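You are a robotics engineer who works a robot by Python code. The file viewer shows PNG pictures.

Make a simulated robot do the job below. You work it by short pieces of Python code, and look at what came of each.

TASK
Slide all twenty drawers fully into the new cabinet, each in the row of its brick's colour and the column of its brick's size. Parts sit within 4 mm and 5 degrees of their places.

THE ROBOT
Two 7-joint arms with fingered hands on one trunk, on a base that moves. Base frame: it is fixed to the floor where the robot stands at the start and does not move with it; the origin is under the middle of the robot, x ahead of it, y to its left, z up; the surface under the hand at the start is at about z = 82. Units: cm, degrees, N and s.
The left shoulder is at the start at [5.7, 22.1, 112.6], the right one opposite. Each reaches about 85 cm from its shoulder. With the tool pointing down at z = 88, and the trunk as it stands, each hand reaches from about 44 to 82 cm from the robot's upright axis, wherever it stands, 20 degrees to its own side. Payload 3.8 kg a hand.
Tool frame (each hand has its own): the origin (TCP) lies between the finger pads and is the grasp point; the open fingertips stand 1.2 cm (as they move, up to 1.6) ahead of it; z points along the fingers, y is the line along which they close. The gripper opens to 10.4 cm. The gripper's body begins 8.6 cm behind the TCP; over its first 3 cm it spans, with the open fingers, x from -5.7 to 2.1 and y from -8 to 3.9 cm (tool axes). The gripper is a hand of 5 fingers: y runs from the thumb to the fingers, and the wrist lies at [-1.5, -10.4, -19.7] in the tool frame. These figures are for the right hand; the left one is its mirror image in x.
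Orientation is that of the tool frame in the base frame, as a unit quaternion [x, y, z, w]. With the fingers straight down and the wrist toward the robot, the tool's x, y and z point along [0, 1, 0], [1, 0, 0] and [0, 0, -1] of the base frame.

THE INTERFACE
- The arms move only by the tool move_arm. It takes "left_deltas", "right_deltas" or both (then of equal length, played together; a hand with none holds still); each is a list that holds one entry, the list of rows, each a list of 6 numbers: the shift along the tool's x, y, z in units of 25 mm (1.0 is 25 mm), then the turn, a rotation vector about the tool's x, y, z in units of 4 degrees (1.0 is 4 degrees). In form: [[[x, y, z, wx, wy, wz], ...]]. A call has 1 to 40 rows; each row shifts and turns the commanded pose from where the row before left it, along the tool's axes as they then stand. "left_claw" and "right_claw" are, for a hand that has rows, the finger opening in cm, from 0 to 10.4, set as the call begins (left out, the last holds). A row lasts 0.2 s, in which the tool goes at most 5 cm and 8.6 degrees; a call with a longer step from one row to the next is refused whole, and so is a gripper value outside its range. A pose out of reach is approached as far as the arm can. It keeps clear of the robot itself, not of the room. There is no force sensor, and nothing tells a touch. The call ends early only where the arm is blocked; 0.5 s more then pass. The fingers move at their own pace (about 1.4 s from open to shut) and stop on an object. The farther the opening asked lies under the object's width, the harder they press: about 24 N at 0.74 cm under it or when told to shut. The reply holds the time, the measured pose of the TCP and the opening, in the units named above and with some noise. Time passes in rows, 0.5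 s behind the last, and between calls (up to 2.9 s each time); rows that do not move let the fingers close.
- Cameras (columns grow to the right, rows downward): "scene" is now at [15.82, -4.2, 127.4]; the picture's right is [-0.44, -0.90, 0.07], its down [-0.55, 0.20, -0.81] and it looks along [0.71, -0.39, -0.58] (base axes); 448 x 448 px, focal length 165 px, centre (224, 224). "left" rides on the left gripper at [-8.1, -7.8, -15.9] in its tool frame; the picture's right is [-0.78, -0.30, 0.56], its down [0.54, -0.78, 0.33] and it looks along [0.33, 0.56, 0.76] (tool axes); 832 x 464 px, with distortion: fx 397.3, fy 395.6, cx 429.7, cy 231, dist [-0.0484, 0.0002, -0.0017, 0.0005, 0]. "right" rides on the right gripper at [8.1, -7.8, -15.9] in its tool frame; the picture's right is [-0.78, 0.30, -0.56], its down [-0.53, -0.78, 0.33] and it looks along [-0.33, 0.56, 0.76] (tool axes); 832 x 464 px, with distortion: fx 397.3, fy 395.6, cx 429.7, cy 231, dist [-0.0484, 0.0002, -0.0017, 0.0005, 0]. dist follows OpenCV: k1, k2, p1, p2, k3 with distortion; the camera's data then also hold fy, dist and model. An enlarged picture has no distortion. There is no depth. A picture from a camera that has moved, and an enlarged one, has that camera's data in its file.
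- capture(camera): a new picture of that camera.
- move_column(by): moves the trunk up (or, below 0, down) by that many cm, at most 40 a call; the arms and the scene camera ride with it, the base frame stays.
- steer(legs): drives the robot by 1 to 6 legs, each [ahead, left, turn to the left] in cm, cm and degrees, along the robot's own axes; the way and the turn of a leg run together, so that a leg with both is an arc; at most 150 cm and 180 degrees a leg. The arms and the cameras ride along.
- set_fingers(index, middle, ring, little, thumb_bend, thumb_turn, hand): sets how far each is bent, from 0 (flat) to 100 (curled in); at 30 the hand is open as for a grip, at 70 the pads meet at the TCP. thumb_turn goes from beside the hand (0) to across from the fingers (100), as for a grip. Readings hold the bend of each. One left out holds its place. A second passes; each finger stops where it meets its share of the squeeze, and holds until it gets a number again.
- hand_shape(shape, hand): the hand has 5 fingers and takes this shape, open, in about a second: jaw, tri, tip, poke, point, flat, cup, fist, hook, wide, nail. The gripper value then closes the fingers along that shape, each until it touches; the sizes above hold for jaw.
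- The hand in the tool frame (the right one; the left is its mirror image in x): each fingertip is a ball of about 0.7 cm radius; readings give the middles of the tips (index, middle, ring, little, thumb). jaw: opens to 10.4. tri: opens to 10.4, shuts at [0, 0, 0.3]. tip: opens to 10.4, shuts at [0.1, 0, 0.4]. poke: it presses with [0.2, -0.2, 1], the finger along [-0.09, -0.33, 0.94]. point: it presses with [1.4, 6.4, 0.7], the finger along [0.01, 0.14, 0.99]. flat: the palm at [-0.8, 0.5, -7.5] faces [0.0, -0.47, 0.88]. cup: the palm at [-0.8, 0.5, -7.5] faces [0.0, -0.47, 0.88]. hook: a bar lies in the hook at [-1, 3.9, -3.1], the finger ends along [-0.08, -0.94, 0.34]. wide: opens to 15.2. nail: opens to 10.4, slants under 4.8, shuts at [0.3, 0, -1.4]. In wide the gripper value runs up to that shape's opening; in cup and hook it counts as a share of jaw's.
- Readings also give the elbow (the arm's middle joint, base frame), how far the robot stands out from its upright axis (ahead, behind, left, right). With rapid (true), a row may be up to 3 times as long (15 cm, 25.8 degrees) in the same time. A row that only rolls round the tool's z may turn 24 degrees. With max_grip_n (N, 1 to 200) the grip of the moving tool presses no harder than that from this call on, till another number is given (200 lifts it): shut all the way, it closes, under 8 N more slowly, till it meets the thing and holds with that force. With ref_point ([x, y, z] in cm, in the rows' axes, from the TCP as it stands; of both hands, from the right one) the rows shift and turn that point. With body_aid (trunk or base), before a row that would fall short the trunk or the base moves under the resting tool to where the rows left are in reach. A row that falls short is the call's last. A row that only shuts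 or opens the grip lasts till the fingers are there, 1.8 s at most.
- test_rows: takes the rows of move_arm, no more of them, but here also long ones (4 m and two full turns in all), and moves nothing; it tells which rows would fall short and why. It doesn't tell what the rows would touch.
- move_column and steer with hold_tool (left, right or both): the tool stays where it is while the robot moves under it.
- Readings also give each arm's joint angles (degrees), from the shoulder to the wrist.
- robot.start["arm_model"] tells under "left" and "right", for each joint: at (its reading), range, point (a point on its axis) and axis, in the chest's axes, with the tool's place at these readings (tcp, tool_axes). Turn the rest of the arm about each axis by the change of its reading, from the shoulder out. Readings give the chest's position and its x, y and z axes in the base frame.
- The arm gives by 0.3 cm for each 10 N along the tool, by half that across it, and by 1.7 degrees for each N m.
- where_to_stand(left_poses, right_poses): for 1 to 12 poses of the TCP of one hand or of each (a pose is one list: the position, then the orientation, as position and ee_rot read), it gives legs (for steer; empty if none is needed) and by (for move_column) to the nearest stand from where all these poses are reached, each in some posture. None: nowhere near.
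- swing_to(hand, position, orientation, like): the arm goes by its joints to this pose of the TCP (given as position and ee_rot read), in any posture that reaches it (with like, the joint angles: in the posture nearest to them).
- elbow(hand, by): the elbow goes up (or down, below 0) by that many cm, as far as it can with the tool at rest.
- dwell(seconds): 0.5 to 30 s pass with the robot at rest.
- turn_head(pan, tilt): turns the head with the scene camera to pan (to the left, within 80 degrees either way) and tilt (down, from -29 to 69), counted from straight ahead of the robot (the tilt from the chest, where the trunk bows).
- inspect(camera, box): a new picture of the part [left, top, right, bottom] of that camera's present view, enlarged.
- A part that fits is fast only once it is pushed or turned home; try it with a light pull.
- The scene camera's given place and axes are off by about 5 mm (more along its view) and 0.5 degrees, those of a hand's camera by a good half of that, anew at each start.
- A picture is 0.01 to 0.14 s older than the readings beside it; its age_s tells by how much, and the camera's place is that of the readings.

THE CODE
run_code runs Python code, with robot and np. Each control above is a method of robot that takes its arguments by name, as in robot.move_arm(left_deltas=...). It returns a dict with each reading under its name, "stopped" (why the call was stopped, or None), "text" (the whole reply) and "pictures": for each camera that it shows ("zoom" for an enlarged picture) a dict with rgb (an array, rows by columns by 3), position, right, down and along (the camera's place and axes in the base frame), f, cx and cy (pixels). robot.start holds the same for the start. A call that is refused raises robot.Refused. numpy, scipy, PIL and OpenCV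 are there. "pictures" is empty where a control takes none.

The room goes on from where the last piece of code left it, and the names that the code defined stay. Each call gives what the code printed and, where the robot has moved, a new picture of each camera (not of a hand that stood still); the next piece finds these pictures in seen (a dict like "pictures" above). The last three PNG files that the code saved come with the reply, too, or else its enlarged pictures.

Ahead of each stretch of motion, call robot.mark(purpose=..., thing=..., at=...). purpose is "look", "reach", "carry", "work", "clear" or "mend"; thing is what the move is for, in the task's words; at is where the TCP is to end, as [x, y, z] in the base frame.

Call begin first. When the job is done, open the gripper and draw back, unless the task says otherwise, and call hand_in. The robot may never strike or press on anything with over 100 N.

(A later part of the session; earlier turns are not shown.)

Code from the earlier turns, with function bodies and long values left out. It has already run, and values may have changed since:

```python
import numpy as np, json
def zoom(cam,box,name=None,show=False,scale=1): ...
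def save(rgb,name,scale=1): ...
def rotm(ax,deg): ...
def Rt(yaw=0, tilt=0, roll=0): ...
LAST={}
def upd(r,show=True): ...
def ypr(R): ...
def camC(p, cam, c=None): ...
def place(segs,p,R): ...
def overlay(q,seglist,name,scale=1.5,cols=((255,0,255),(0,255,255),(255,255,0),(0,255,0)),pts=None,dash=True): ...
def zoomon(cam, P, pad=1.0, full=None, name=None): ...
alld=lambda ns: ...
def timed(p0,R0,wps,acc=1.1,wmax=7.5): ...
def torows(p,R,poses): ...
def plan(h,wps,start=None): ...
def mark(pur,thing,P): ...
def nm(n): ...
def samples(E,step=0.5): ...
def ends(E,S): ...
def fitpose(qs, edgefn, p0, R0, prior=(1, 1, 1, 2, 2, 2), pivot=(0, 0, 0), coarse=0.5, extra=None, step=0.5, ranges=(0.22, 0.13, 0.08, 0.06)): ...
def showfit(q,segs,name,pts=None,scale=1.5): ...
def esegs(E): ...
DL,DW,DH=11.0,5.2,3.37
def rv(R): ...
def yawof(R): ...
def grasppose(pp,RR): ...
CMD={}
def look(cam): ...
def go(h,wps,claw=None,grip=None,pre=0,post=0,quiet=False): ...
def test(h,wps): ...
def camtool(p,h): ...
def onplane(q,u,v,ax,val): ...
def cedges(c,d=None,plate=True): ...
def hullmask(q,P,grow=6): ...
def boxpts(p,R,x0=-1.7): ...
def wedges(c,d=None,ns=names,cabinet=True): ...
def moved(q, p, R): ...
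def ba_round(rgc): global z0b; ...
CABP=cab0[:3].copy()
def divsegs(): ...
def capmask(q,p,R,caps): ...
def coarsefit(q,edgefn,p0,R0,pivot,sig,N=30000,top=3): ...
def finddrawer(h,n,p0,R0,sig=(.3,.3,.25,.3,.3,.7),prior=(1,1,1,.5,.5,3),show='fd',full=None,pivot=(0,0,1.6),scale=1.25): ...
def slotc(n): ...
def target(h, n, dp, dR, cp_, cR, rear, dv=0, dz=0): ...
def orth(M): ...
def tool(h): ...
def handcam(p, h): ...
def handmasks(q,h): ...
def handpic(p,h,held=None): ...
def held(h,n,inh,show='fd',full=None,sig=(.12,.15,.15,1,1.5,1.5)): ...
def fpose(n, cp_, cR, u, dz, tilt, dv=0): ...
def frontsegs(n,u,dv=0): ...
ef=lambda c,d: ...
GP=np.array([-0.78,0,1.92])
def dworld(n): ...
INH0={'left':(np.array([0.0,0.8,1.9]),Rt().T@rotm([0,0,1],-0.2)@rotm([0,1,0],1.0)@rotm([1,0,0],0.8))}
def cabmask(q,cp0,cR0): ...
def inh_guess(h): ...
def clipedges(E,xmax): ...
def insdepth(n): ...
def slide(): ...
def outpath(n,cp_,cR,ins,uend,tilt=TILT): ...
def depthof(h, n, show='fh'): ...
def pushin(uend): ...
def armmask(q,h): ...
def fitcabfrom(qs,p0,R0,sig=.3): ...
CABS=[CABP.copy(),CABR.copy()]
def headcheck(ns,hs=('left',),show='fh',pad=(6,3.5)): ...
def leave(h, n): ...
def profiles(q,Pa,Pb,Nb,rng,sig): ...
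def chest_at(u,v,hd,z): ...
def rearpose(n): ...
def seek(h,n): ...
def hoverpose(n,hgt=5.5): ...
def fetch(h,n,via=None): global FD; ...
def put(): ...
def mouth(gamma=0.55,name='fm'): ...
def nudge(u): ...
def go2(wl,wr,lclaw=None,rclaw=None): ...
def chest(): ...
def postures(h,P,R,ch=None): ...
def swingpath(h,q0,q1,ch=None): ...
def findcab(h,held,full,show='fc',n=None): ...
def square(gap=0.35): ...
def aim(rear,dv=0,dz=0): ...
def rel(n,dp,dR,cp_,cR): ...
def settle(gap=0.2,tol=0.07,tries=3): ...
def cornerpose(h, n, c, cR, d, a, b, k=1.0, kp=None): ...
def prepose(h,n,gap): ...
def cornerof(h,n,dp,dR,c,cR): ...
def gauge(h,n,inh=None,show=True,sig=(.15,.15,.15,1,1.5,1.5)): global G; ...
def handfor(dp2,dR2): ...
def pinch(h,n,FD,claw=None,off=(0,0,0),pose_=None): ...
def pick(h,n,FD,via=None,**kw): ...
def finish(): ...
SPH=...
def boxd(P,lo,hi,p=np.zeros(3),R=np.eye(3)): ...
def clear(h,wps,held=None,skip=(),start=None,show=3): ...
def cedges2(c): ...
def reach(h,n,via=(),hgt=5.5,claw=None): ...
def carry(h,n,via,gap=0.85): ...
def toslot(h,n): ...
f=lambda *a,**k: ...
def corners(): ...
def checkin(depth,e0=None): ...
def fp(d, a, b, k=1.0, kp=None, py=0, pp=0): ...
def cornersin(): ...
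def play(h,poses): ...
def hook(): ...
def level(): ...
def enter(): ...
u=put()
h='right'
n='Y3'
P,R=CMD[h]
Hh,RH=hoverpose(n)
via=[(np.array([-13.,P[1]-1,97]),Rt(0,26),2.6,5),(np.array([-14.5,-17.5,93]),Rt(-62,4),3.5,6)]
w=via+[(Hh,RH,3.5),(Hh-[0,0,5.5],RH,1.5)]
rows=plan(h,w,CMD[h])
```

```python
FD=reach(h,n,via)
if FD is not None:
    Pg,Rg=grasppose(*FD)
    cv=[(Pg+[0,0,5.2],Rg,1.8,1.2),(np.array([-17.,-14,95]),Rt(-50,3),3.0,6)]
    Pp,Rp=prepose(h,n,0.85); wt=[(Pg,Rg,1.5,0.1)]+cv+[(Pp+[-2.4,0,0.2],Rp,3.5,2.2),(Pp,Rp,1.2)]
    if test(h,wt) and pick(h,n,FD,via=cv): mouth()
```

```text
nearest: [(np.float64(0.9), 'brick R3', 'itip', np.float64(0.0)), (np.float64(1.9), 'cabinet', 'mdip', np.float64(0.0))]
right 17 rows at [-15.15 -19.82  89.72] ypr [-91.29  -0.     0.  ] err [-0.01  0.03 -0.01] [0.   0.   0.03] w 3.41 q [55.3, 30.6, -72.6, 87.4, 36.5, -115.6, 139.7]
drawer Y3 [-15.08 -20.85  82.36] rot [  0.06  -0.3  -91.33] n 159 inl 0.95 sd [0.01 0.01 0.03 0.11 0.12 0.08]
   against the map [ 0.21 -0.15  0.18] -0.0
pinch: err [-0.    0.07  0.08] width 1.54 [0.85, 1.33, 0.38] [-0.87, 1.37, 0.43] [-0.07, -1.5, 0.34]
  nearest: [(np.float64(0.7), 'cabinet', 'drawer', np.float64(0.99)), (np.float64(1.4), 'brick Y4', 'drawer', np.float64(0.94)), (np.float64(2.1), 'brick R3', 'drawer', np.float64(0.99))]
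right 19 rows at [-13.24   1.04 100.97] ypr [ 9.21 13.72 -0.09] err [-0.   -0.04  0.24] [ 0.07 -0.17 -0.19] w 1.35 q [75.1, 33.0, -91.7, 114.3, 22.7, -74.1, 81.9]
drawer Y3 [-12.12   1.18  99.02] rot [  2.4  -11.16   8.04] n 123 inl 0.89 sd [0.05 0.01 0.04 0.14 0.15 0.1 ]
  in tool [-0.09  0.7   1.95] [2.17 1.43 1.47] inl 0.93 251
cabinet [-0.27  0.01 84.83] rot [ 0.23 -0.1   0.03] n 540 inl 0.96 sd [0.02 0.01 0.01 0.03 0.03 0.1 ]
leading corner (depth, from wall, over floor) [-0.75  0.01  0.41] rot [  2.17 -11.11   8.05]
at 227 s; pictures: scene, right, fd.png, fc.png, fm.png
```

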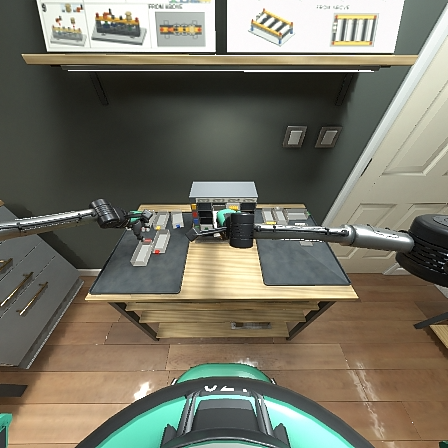

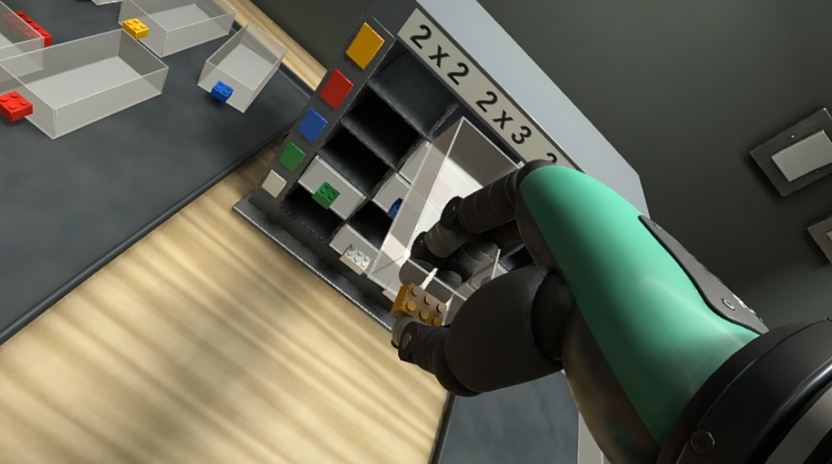

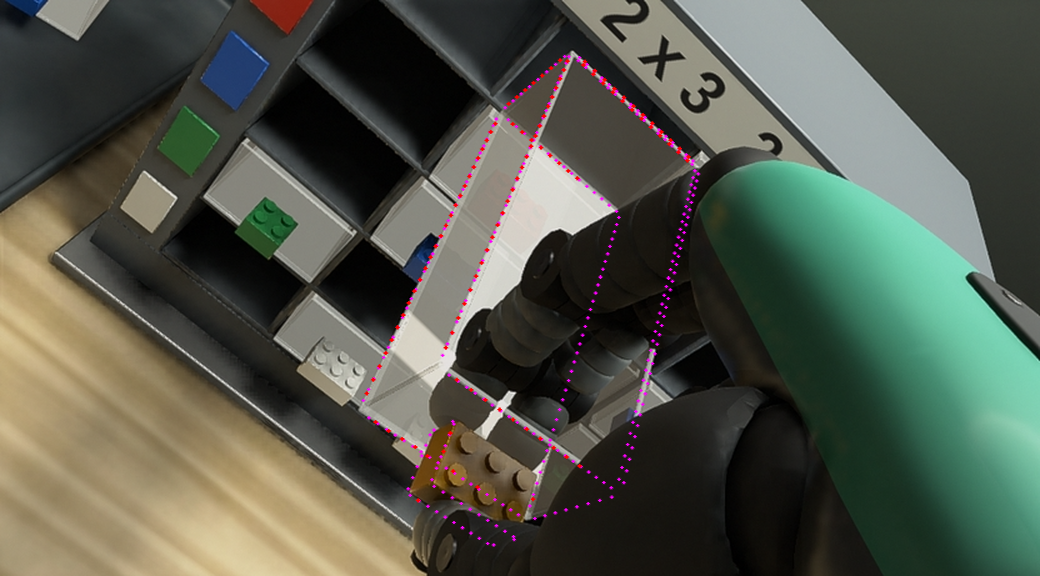

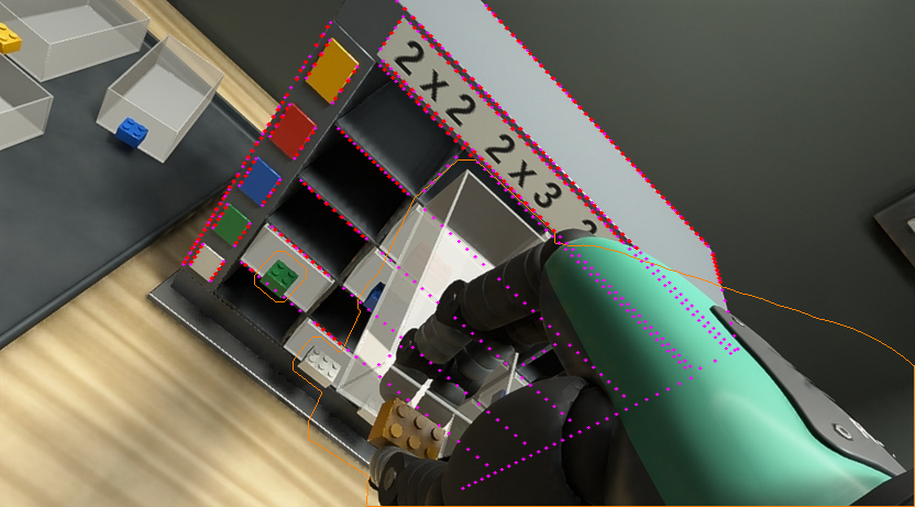

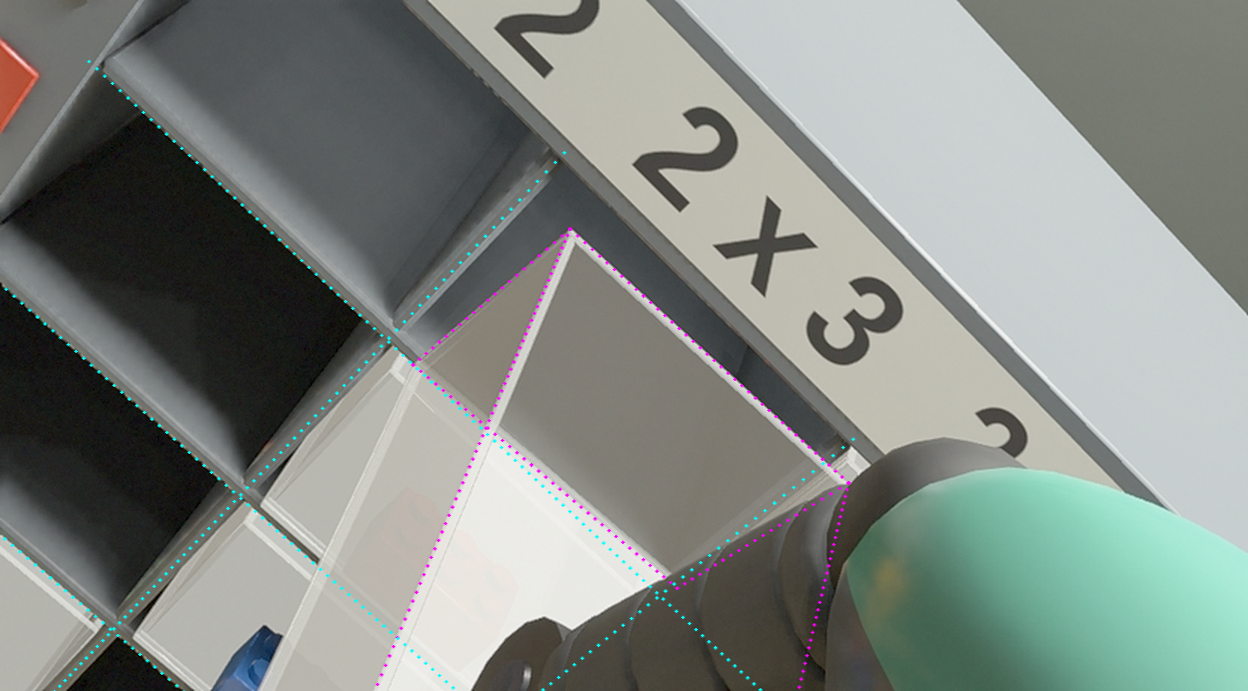

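```python
u=put(); print(u)
```

```text
drawer Y3 [-10.65   2.75  98.84] rot [ -0.58 -11.69   0.65] n 127 inl 0.87 sd [0.04 0.02 0.04 0.13 0.14 0.11]
  in tool [-0.08  0.69  1.9 ] [ 1.54  0.87 -0.14] inl 0.9 250
cabinet [-0.25 -0.05 84.96] rot [ 0.18 -0.14 -0.14] n 520 inl 0.98 sd [0.02 0.   0.01 0.03 0.03 0.09]
leading corner (depth, from wall, over floor) [0.45 0.25 0.27] rot [ -0.76 -11.58   0.8 ]
  corners {(2.6, 0): [0.38, 2.75, -1.49], (2.6, 3.37): [-0.3, 2.79, 1.81], (-2.6, 0): [0.45, -2.45, -1.42], (-2.6, 3.37): [-0.23, -2.41, 1.89]}
cabinet [-0.31 -0.12 84.97] rot [ 0.12 -0.09 -0.07] n 487 inl 0.98 sd [0.01 0.   0.01 0.03 0.03 0.06]
entered: reading err [0.   0.1  0.15] (before None ) inl 0.9
against slot: rear [ 1.02 -0.05  0.02] front [-9.98  0.06 -0.01] rot [-0.16 -0.19 -0.57]
right 5 rows at [ -6.84   3.   102.73] ypr [-0.3   1.52 -0.63] err [-0.1   0.14 -0.01] [ 0.07  0.16 -0.03] w 1.39 q [77.3, 18.7, -82.8, 89.1, 39.8, -79.6, 71.8]
right 17 rows at [ -5.01   2.71 101.4 ] ypr [ 0.11 41.14 -0.01] err [-0.06  0.02  0.08] [-0.13 -0.05  0.17] w 3.36 q [72.7, 21.8, -101.0, 98.5, -11.4, -78.2, 102.6]
cabinet (head) [-0.43  0.11 84.75] [ 0.03 -0.12  0.06] inl 0.99 346
  Y3 front at u=-0.12 (edge 3.2)
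cabinet (head) [-0.42  0.11 84.75] [ 0.03 -0.13  0.07] inl 0.98 347
  Y3 front at u=0.00 (edge 2.3)
0.0
at 238 s; pictures: scene, right, fe.png, fh.png
```

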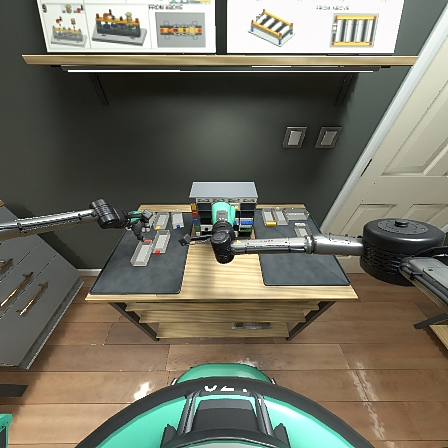

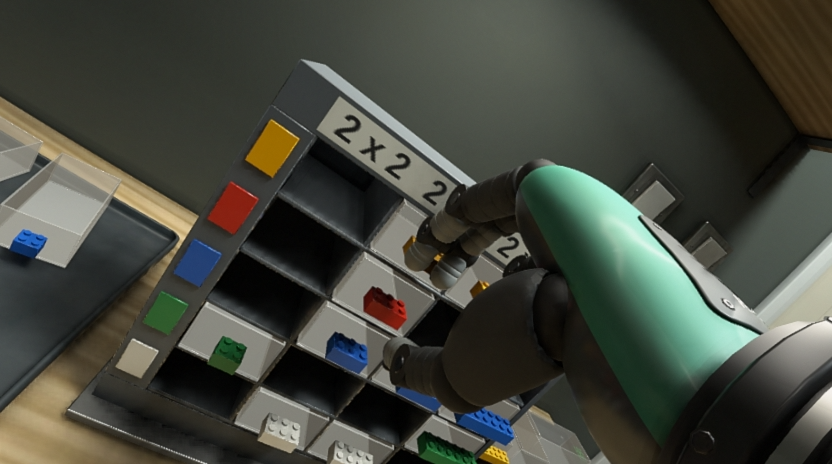

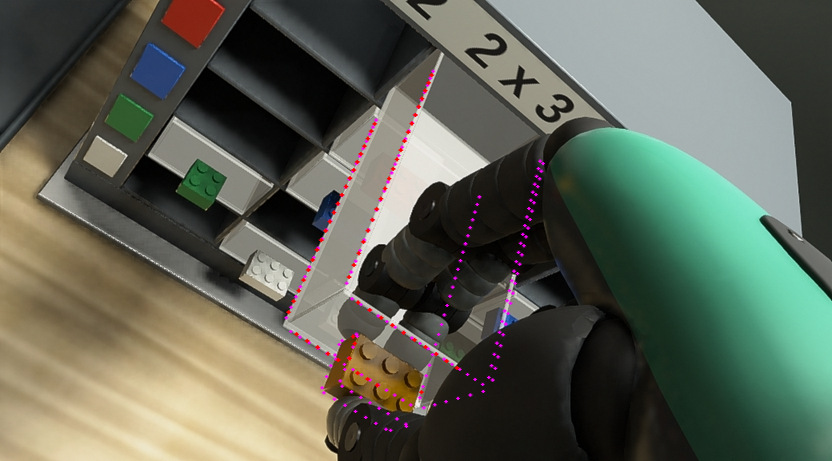

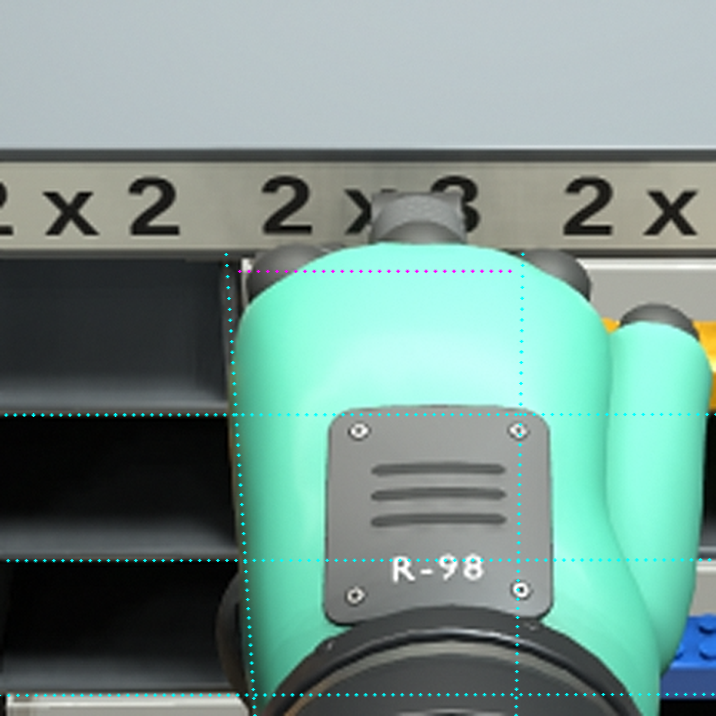

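```python
print(SPH)
h='left'; n='B2'; p,Rd=dworld(n); Pg=p+Rd@GP
for yaw in (15,10,5,0):
    for roll in (-12,-8,0,8,12):
        R=Rt(yaw,0,roll); print(yaw,roll,(R@[0,0,-10]).round(1),end=' '); clear(h,[(Pg+[0,0,3],R,1,0.1),(Pg,R,1)],skip=(n,),start=(Pg+[0,0,5.5],R),show=2)
```

```text
{'cam': ((8.5, -8.4, -16.7), 2.0), 'brk': ((4.5, -8, -16.5), 1.2), 'wrist': ((-1.5, -10.4, -19.7), 6), 'flange': ((-1.5, -7.1, -15.3), 4.2), 'palm': ((-1.5, -3, -11.5), 3.6), 'k1': ((0.5, 1.7, -8.3), 2.2), 'k2': ((-3.5, 1.4, -8.3), 2.3), 'ipip': ((0.9, 4.1, -3.4), 1), 'mpip': ((-0.9, 5.1, -3.4), 1), 'mdip': ((-0.9, 4.2, -1), 0.9), 'itip': ((0.9, 2.4, 0.4), 0.8), 'mtip': ((-0.9, 2.4, 0.4), 0.8), 'ring': ((-2.6, 1.3, -3.5), 1.1), 'lit': ((-4.3, 0.8, -4.5), 1.1), 'ttip': ((0, -2.4, 0.3), 0.85), 'tip_': ((0, -3.4, -1.6), 1.0), 'tmc': ((0, -4.3, -5), 1.6)}
15 -12 [-0.5  2.   9.8]   nearest: [(np.float64(1.2), 'cabinet', 'cam', np.float64(0.0)), (np.float64(1.7), 'drawer Y2', 'lit', np.float64(0.94))]
15 -8 [-0.4  1.3  9.9]   nearest: [(np.float64(-0.1), 'cabinet', 'cam', np.float64(0.0)), (np.float64(2.1), 'drawer Y2', 'lit', np.float64(0.94))]
15 0 [ 0.  0. 10.]   nearest: [(np.float64(-2.4), 'cabinet', 'cam', np.float64(0.0)), (np.float64(3.0), 'drawer Y2', 'lit', np.float64(0.94))]
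15 8 [ 0.4 -1.3  9.9]   nearest: [(np.float64(-4.5), 'cabinet', 'cam', np.float64(0.0)), (np.float64(3.4), 'drawer R2', 'ttip', np.float64(0.62))]
15 12 [ 0.5 -2.   9.8]   nearest: [(np.float64(-5.0), 'cabinet', 'cam', np.float64(0.0)), (np.float64(3.4), 'drawer R2', 'ttip', np.float64(0.62))]
10 -12 [-0.4  2.   9.8]   nearest: [(np.float64(1.7), 'drawer Y2', 'lit', np.float64(0.94)), (np.float64(1.8), 'cabinet', 'cam', np.float64(0.0))]
10 -8 [-0.2  1.4  9.9]   nearest: [(np.float64(0.5), 'cabinet', 'cam', np.float64(0.0)), (np.float64(2.1), 'drawer Y2', 'lit', np.float64(0.94))]
10 0 [ 0.  0. 10.]   nearest: [(np.float64(-1.8), 'cabinet', 'cam', np.float64(0.0)), (np.float64(3.0), 'drawer R2', 'tip_', np.float64(0.94))]
10 8 [ 0.2 -1.4  9.9]   nearest: [(np.float64(-3.6), 'cabinet', 'cam', np.float64(0.0)), (np.float64(3.2), 'drawer R2', 'tip_', np.float64(0.94))]
10 12 [ 0.4 -2.   9.8]   nearest: [(np.float64(-3.8), 'cabinet', 'cam', np.float64(0.0)), (np.float64(3.2), 'drawer R2', 'ttip', np.float64(0.62))]
5 -12 [-0.2  2.1  9.8]   nearest: [(np.float64(1.7), 'drawer Y2', 'lit', np.float64(0.94)), (np.float64(2.4), 'drawer R2', 'tip_', np.float64(0.94))]
5 -8 [-0.1  1.4  9.9]   nearest: [(np.float64(1.2), 'cabinet', 'cam', np.float64(0.0)), (np.float64(2.1), 'drawer Y2', 'lit', np.float64(0.94))]
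5 0 [ 0.  0. 10.]   nearest: [(np.float64(-1.2), 'cabinet', 'cam', np.float64(0.0)), (np.float64(2.7), 'drawer R2', 'tip_', np.float64(0.94))]
5 8 [ 0.1 -1.4  9.9]   nearest: [(np.float64(-2.6), 'cabinet', 'cam', np.float64(0.0)), (np.float64(2.9), 'drawer R2', 'tip_', np.float64(0.94))]
5 12 [ 0.2 -2.1  9.8]   nearest: [(np.float64(-2.7), 'cabinet', 'cam', np.float64(0.0)), (np.float64(3.0), 'drawer R2', 'ttip', np.float64(0.62))]
0 -12 [0.  2.1 9.8]   nearest: [(np.float64(1.7), 'drawer Y2', 'lit', np.float64(0.94)), (np.float64(2.1), 'drawer R2', 'tip_', np.float64(0.94))]
0 -8 [0.  1.4 9.9]   nearest: [(np.float64(1.9), 'cabinet', 'cam', np.float64(0.0)), (np.float64(2.2), 'drawer R2', 'tip_', np.float64(0.94))]
0 0 [ 0.  0. 10.]   nearest: [(np.float64(-0.5), 'cabinet', 'cam', np.float64(0.0)), (np.float64(2.4), 'drawer R2', 'tip_', np.float64(0.94))]
0 8 [ 0.  -1.4  9.9]   nearest: [(np.float64(-1.6), 'cabinet', 'cam', np.float64(0.0)), (np.float64(2.6), 'drawer R2', 'tip_', np.float64(0.94))]
0 12 [ 0.  -2.1  9.8]   nearest: [(np.float64(-1.6), 'cabinet', 'cam', np.float64(0.0)), (np.float64(2.7), 'drawer R2', 'tip_', np.float64(0.94))]
at 238 s; pictures: none, as the robot has not moved
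```

```python
def headcheck(ns,hs=('left',),show='fh',pad=(6,3.5)):
    fs,_=look('scene'); box=np.array([[u,v,z] for u in (0,11) for v in (14.5,-12.5) for z in (-3,22)])+CABP
    q=camC(zoomon('scene',box,1.03,fs),'scene'); q['mask']=cabmask(q,*CABS)
    for h in hs: q['mask']|=armmask(q,h)
    c,cR,inf=fitcabfrom([q],*CABS,sig=.2); CABS[:]=[c,cR]; out={}
    print('cabinet (head)',c,rv(cR),'inl',round(inf['inl'],2),inf['n'])
    for n in ns:
        qq=camC(zoomon('scene',(slotc(n)+np.array([[-1,y,z] for y in(-pad[0],pad[0]) for z in(-pad[1],pad[1])]))@cR.T+c,1.0,fs),'scene'); qq['mask']=None
        A=np.array; E=[(A([0,-2.45,DH]),A([0,2.45,DH]),A([1.,0,0]),'rim')]; S=samples(E,0.3); a,b=ends(E,S); Nb=np.tile([1.,0,0],(len(a),1)); res_=[]
        for u in np.arange(-1.5,0.3,0.02):
            o=slotc(n)+[u,0,-1.8]; mid,nr,off,gs,ok=profiles(qq,(a+o)@cR.T+c,(b+o)@cR.T+c,Nb,1,0.8); g=gs[:,len(off)//2]
            res_.append((np.sort(g)[-6:].mean(),u))
        sc,u=max(res_); out[n]=round(u,2) if sc>8 else float('nan'); print(' ',n,'front at u=%.2f (edge %.1f)'%(u,sc),'' if sc>8 else 'HIDDEN')
        if show and n==ns[-1]: overlay(qq,[place(frontsegs(n,u)[:1],c,cR),place(divsegs(),c,cR)],show,1.6)
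    return out
INH00={k:(v[0].copy(),v[1].copy()) for k,v in INH0.items()}
def rolled(h,roll):
    X=Rt(0,0,roll).T@Rt(0); return X@INH00[h][0],X@INH00[h][1]
h='left'; n='B2'; Hh,_=hoverpose(n); RB=Rt(10,0,-12)
wl=[(np.array([1.,28.5,92.]),Rt(8,0,-9),2.2,5),(Hh,RB,2.0)]
P,R=CMD['right']; wr=[(np.array([-13.,P[1]-1,P[2]]),Rt(0,28),2.6,5),(np.array([-13.5,-20,99]),Rt(0,4),3.8,7),(np.array([-6.,-33,97]),Rt(-5),3.5)]
a=clear('left',wl+[(Hh-[0,0,5.5],RB,1.5)],skip=(n,)); b=clear('right',wr)
if a>1 and b>0.5 and test('left',wl+[(Hh-[0,0,5.5],RB,1.5)]):
    mark('reach',nm(n)+' (left hand); the right hand draws back',Hh-[0,0,5.5])
    if go2(wl,wr):
        headcheck(['Y3'],hs=()); FD=seek(h,n)
        z=zoom('scene',(130,170,230,250)); save(z['rgb'],'sc')
```

```text
nearest: [(np.float64(1.7), 'cabinet', 'cam', np.float64(0.78)), (np.float64(1.7), 'drawer Y2', 'lit', np.float64(0.99)), (np.float64(2.8), 'drawer R2', 'tip_', np.float64(0.99))]
  nearest: [(np.float64(0.8), 'brick Y3', 'itip', np.float64(0.0)), (np.float64(1.8), 'cabinet', 'mdip', np.float64(0.0)), (np.float64(2.5), 'brick Y4', 'mtip', np.float64(0.0))]
left 16 rows at [ 7.77 23.74 89.63] err [-0.17 -0.01  0.2 ] [ 0.37 -0.37  0.16] q [77.3, 27.4, -102.3, 44.7, 78.0, -30.5, 43.4]
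right 16 rows at [ -6.02 -32.94  97.14] err [-0.02  0.06  0.14] [0.07 0.09 0.31] q [81.6, 65.5, -95.7, 94.3, 57.3, -47.0, 48.0]
cabinet (head) [-0.39  0.11 84.75] [ 0.02 -0.22  0.06] inl 0.94 474
  Y3 front at u=0.04 (edge 29.7) 
drawer B2 [ 8.75 24.01 81.92] rot [-0.35  0.07 14.99] n 132 inl 0.96 sd [0.01 0.01 0.04 0.13 0.13 0.07]
   against the map [ 0.4   0.   -0.26] -0.1
at 242 s; pictures: scene, right, left, fh.png, fs.png, sc.png
```

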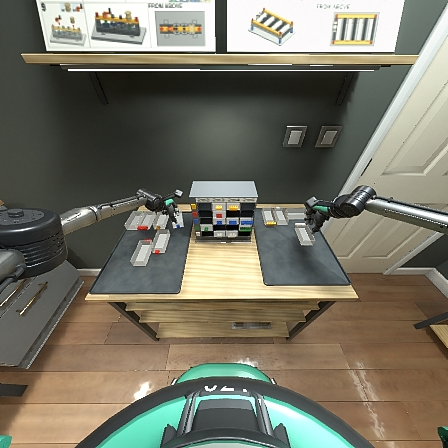

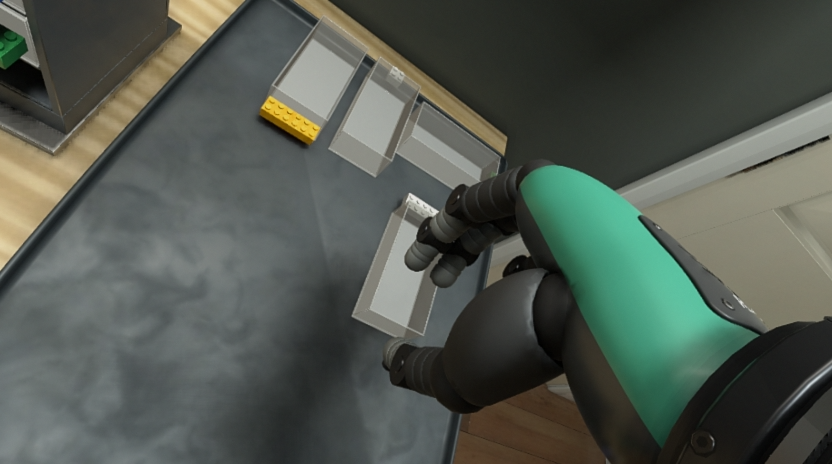

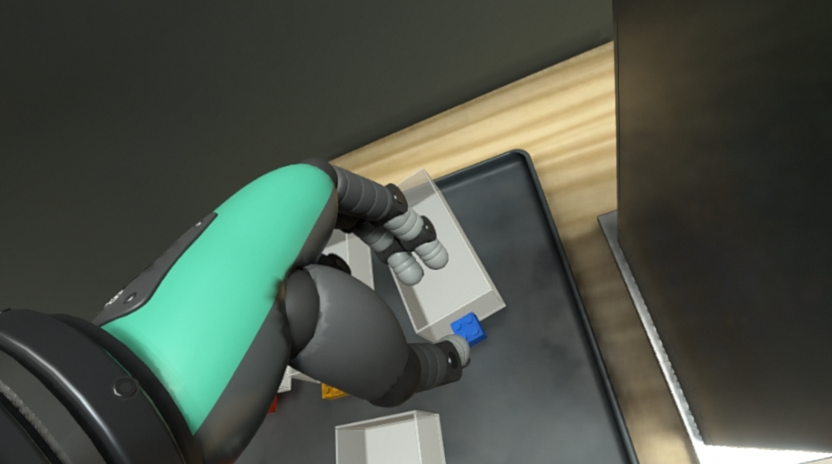

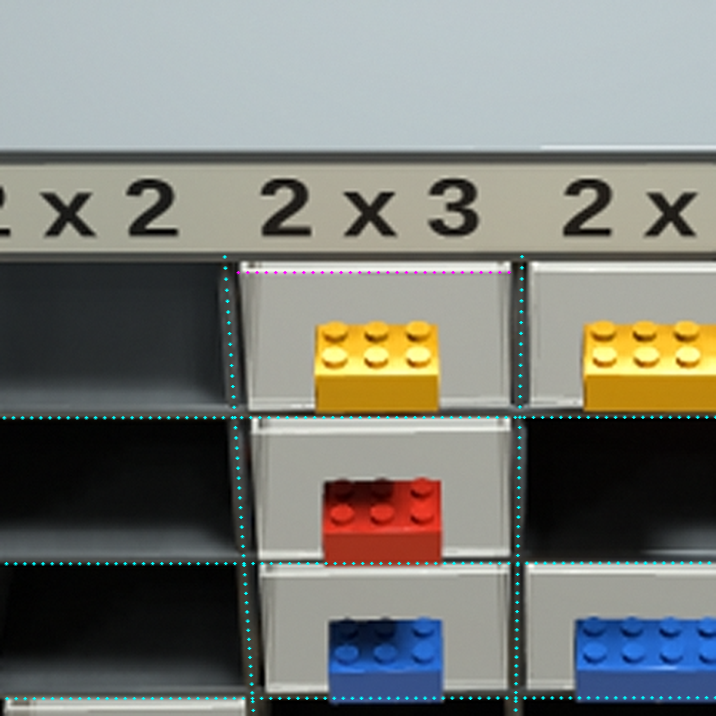

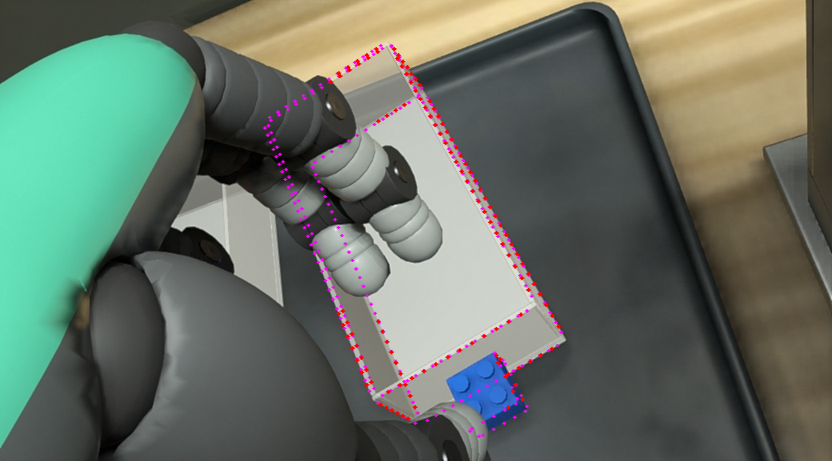

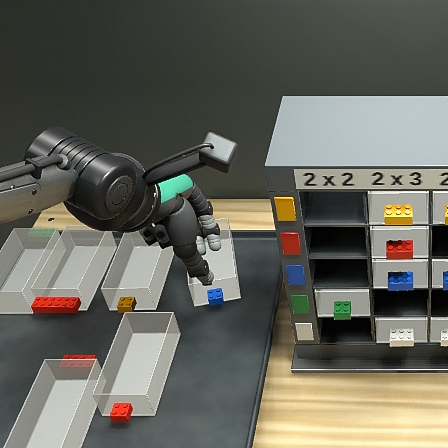

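```python
h='left'; n='B2'; INH0['left']=rolled('left',-12)
Pg,_=grasppose(*FD); Rg=Rt(12,0,-12)
cv=[(Pg+[0,0,5.5],Rg,1.8,1.3),(np.array([-16.5,22.5,92]),Rt(2,4,-12),3.6,5)]
Pp,Rp=prepose(h,n,0.85); print(Pp,ypr(Rp)); wt=[(Pg,Rg,1.5,0.1)]+cv+[(Pp+[-2.4,0,0.2],Rp,3.5,2.2),(Pp,Rp,1.2)]
clear(h,wt[1:],INH0[h],skip=(n,),start=(Pg,Rg))
if test(h,wt) and pick(h,n,FD,via=cv,pose_=(Pg,Rg)): mouth()
```

```text
[-13.21  10.39  92.71] [ -9.03  12.45 -13.04]
  nearest: [(np.float64(0.8), 'cabinet', 'drawer', np.float64(0.99)), (np.float64(1.9), 'brick G2', 'drawer', np.float64(0.99)), (np.float64(2.1), 'brick B3', 'drawer', np.float64(0.99))]
pinch: err [-0.21  0.    0.16] width 1.48 [-0.88, 1.18, 0.44] [0.91, 1.06, 0.41] [-0.04, -2.02, 0.32]
  nearest: [(np.float64(0.8), 'cabinet', 'drawer', np.float64(0.99)), (np.float64(1.9), 'brick G2', 'drawer', np.float64(0.99)), (np.float64(2.1), 'brick B3', 'drawer', np.float64(0.99))]
left 16 rows at [-13.29  10.27  92.67] ypr [ -8.91  12.6  -12.81] err [-0.08 -0.13 -0.04] [ 0.2  -0.18  0.17] w 1.34 q [75.5, 53.6, -105.7, 114.2, 13.2, -41.6, 94.5]
drawer B2 [-12.15  10.26  90.97] rot [ -2.3  -11.3   -7.98] n 123 inl 0.97 sd [0.04 0.01 0.04 0.14 0.14 0.08]
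  in tool [0.47 0.67 1.88] [ 0.87 11.72 -1.29] inl 0.95 246
cabinet [ 0.02 -0.09 84.82] rot [-0.35 -0.46  0.19] n 252 inl 0.92 sd [0.02 0.01 0.01 0.04 0.13 0.1 ]
leading corner (depth, from wall, over floor) [-1.01 -0.17  0.26] rot [ -2.04 -10.82  -8.18]
at 248 s; pictures: scene, left, fd.png, fc.png, fm.png
```

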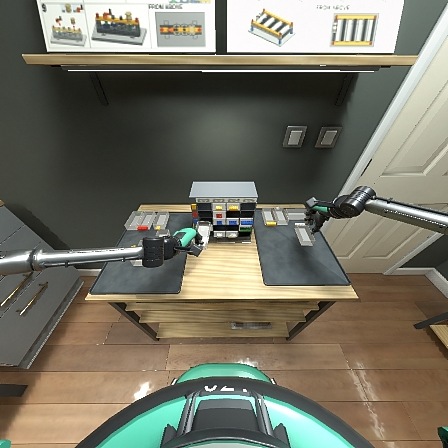

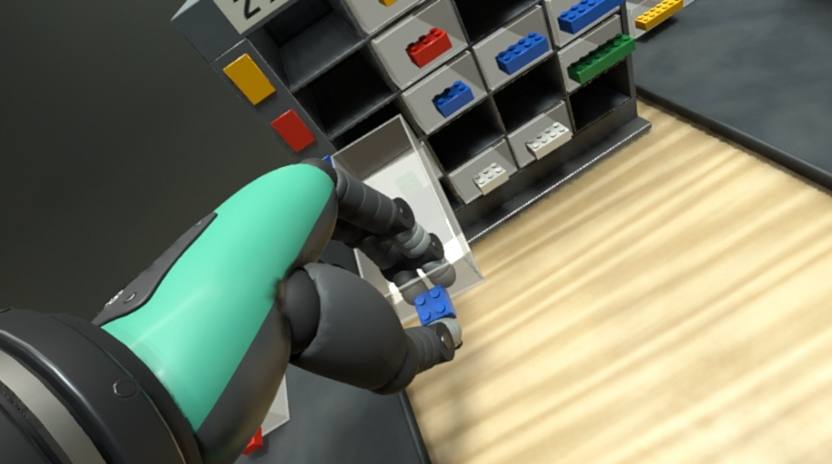

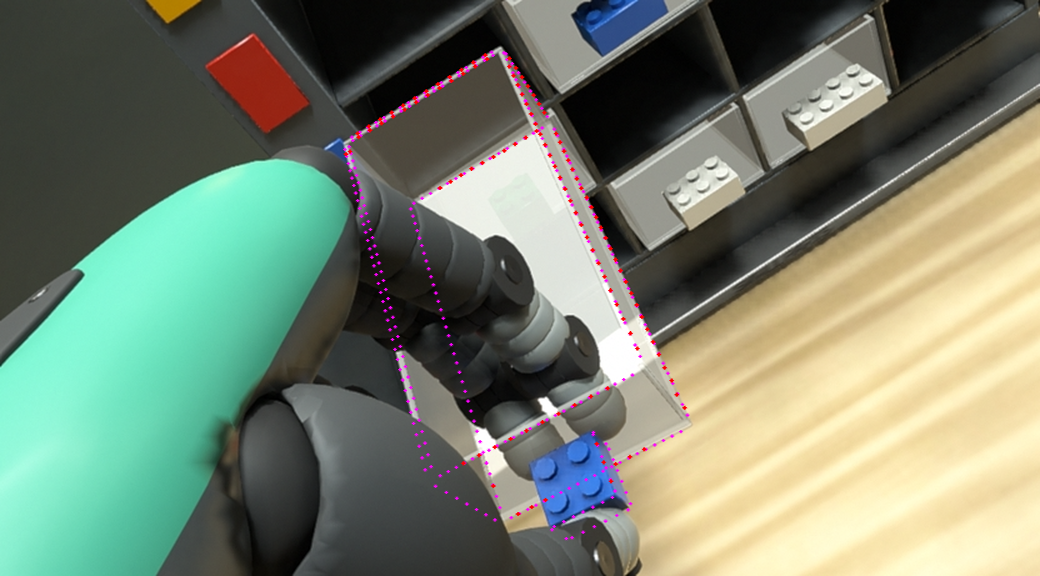

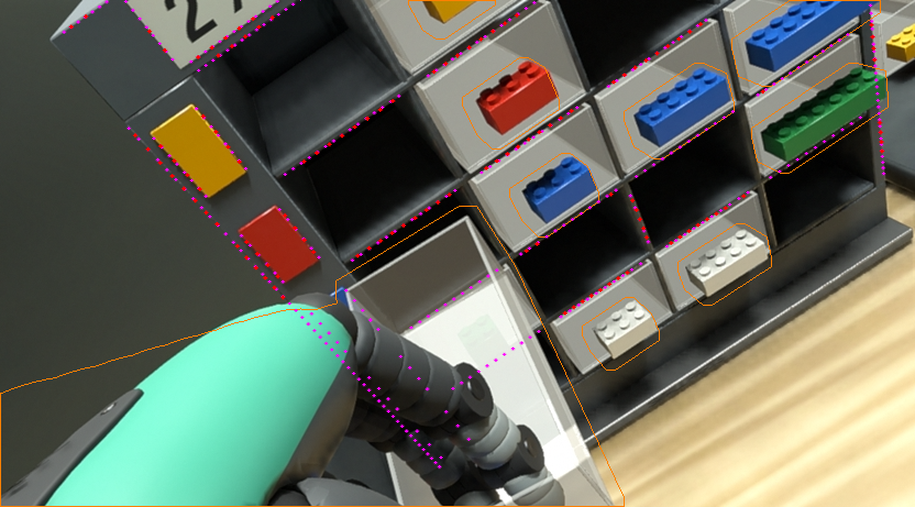

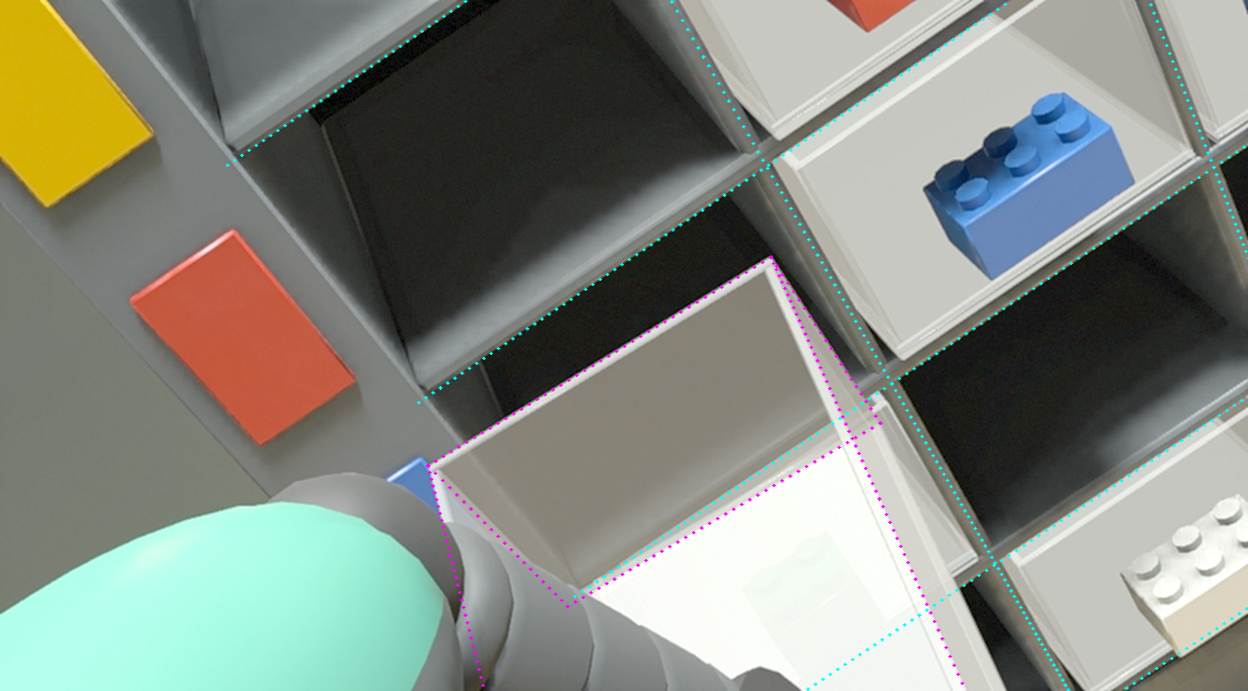

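```python
u=put(); print(u); INH0['left']=INH00['left']
```

```text
drawer B2 [-10.36   8.5   90.84] rot [ -0.33 -11.54   0.8 ] n 126 inl 0.93 sd [0.03 0.01 0.04 0.14 0.13 0.08]
  in tool [0.47 0.69 1.9 ] [ 0.82 11.6  -0.98] inl 0.94 253
cabinet [ 0.12  0.04 84.88] rot [-0.44 -0.21  0.47] n 235 inl 0.92 sd [0.02 0.01 0.01 0.04 0.1  0.11]
leading corner (depth, from wall, over floor) [0.39 0.08 0.16] rot [  0.07 -11.33   0.3 ]
  corners {(2.6, 0): [0.39, 2.62, -1.53], (2.6, 3.37): [-0.27, 2.61, 1.78], (-2.6, 0): [0.42, -2.58, -1.53], (-2.6, 3.37): [-0.24, -2.59, 1.77]}
cabinet [ 0.03 -0.08 84.93] rot [-0.53 -0.22  0.24] n 236 inl 0.96 sd [0.02 0.01 0.01 0.05 0.07 0.09]
entered: reading err [-0.09 -0.15 -0.06] (before None ) inl 0.89
against slot: rear [ 1.02  0.12 -0.06] front [-9.98  0.03 -0.04] rot [-0.53  0.1   0.49]
left 5 rows at [-6.61  8.51 94.95] ypr [ -0.37   1.19 -11.67] err [-0.2  -0.02  0.1 ] [ 0.37 -0.06  0.05] w 1.3 q [82.5, 39.7, -102.4, 96.6, 43.8, -48.5, 81.7]
left 17 rows at [-5.04  8.41 93.47] ypr [ 0.45 41.36 -0.27] err [-0.28 -0.1   0.08] [ 0.33 -0.14  0.03] w 3.35 q [72.6, 32.1, -113.5, 97.7, -20.0, -72.0, 117.9]
cabinet (head) [-0.42  0.12 84.75] [ 0.03 -0.16  0.05] inl 0.93 397
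  B2 front at u=0.00 (edge 24.9) 
0.0
at 259 s; pictures: scene, left, fe.png, fh.png
```

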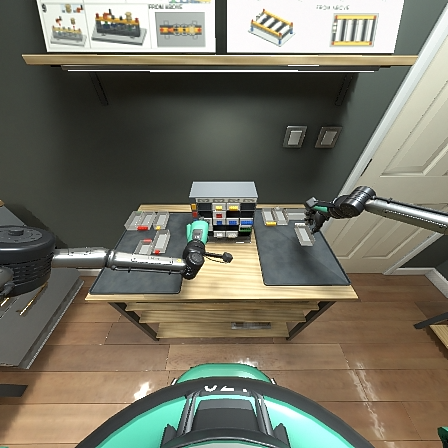

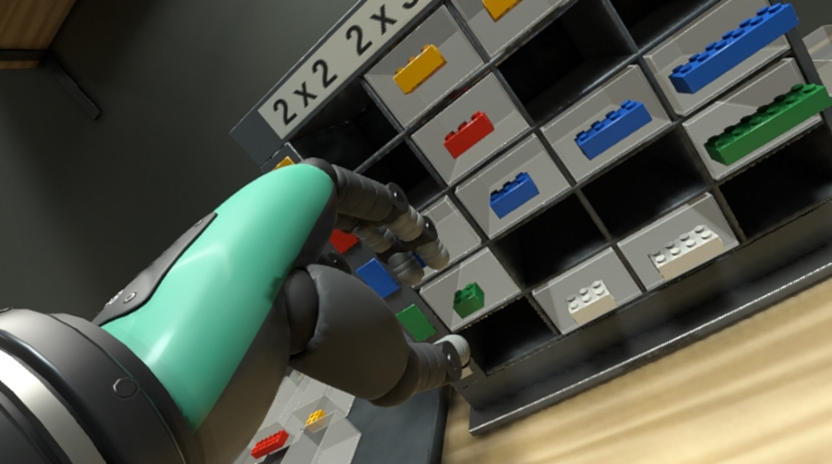

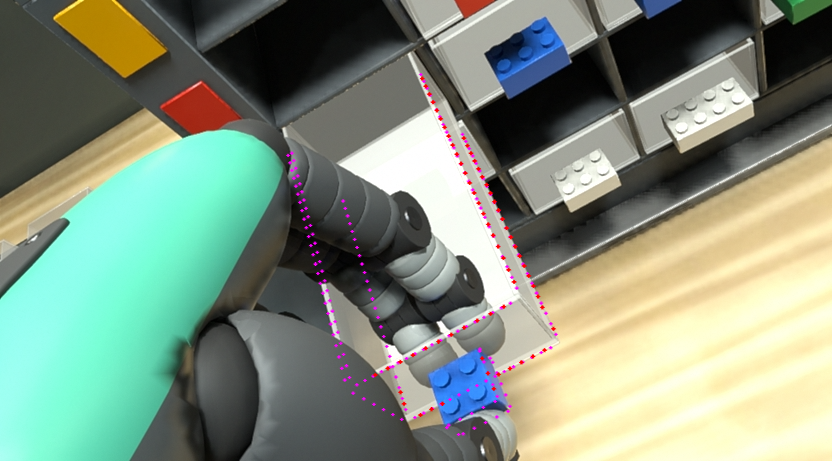

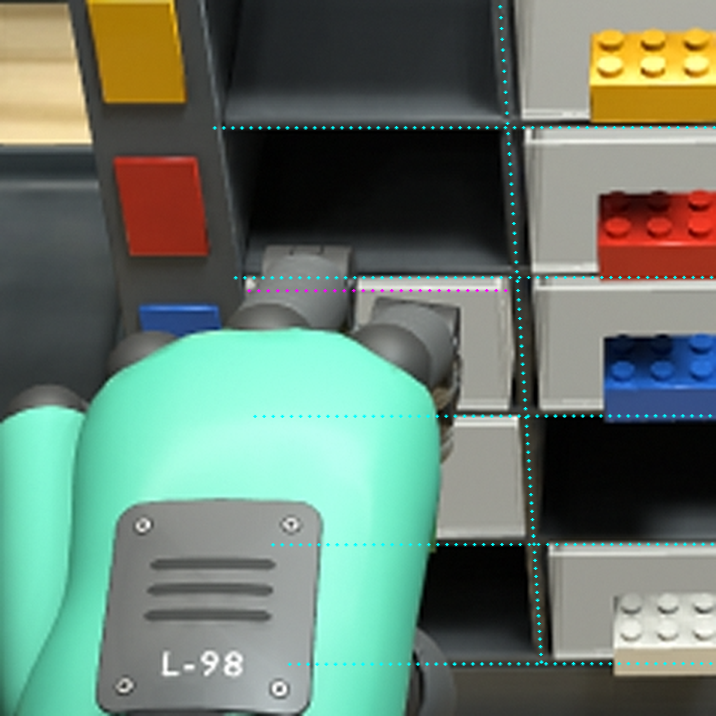

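```python
if fetch('left','R2'): mouth()
```

```text
nearest: [(np.float64(0.7), 'brick B2', 'itip', np.float64(0.0)), (np.float64(1.7), 'cabinet', 'mdip', np.float64(0.0))]
left 12 rows at [-8.06 29.59 89.55] ypr [-0.05  0.38  0.15] err [-0.13 -0.07  0.12] [ 0.15 -0.38 -0.11] w 3.35 q [90.6, 58.8, -119.6, 96.2, 45.1, -36.0, 67.3]
drawer R2 [-7.18 29.66 81.95] rot [0.02 0.   0.13] n 159 inl 0.96 sd [0.01 0.01 0.03 0.12 0.11 0.08]
   against the map [ 0.32 -0.05 -0.23] 0.1
pinch: err [-0.13  0.05  0.09] width 1.38 [-0.97, 1.5, 0.45] [0.83, 1.39, 0.38] [-0.01, -1.51, 0.33]
  nearest: [(np.float64(0.6), 'cabinet', 'drawer', np.float64(0.99)), (np.float64(0.9), 'drawer R4', 'drawer', np.float64(0.0)), (np.float64(1.8), 'its brick Y2', 'drawer', np.float64(0.03))]
left 13 rows at [-13.4   10.33  96.61] ypr [-9.21 12.46 -0.71] err [-0.18 -0.08  0.01] [ 0.32 -0.06 -0.1 ] w 1.37 q [88.8, 48.4, -112.7, 119.5, 21.3, -57.7, 91.1]
drawer R2 [-12.01  10.18  95.03] rot [ -2.44 -10.13  -8.53] n 134 inl 0.89 sd [0.03 0.01 0.03 0.13 0.11 0.09]
  in tool [-0.01  0.87  1.81] [ 2.16 -0.51 -0.69] inl 0.91 263
cabinet [ 0.18 -0.05 84.93] rot [-0.41 -0.5   0.36] n 348 inl 0.9 sd [0.02 0.01 0.   0.04 0.04 0.11]
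leading corner (depth, from wall, over floor) [-0.9   0.09  0.11] rot [-2.08 -9.59 -8.89]
at 268 s; pictures: scene, left, fd.png, fc.png, fm.png
```

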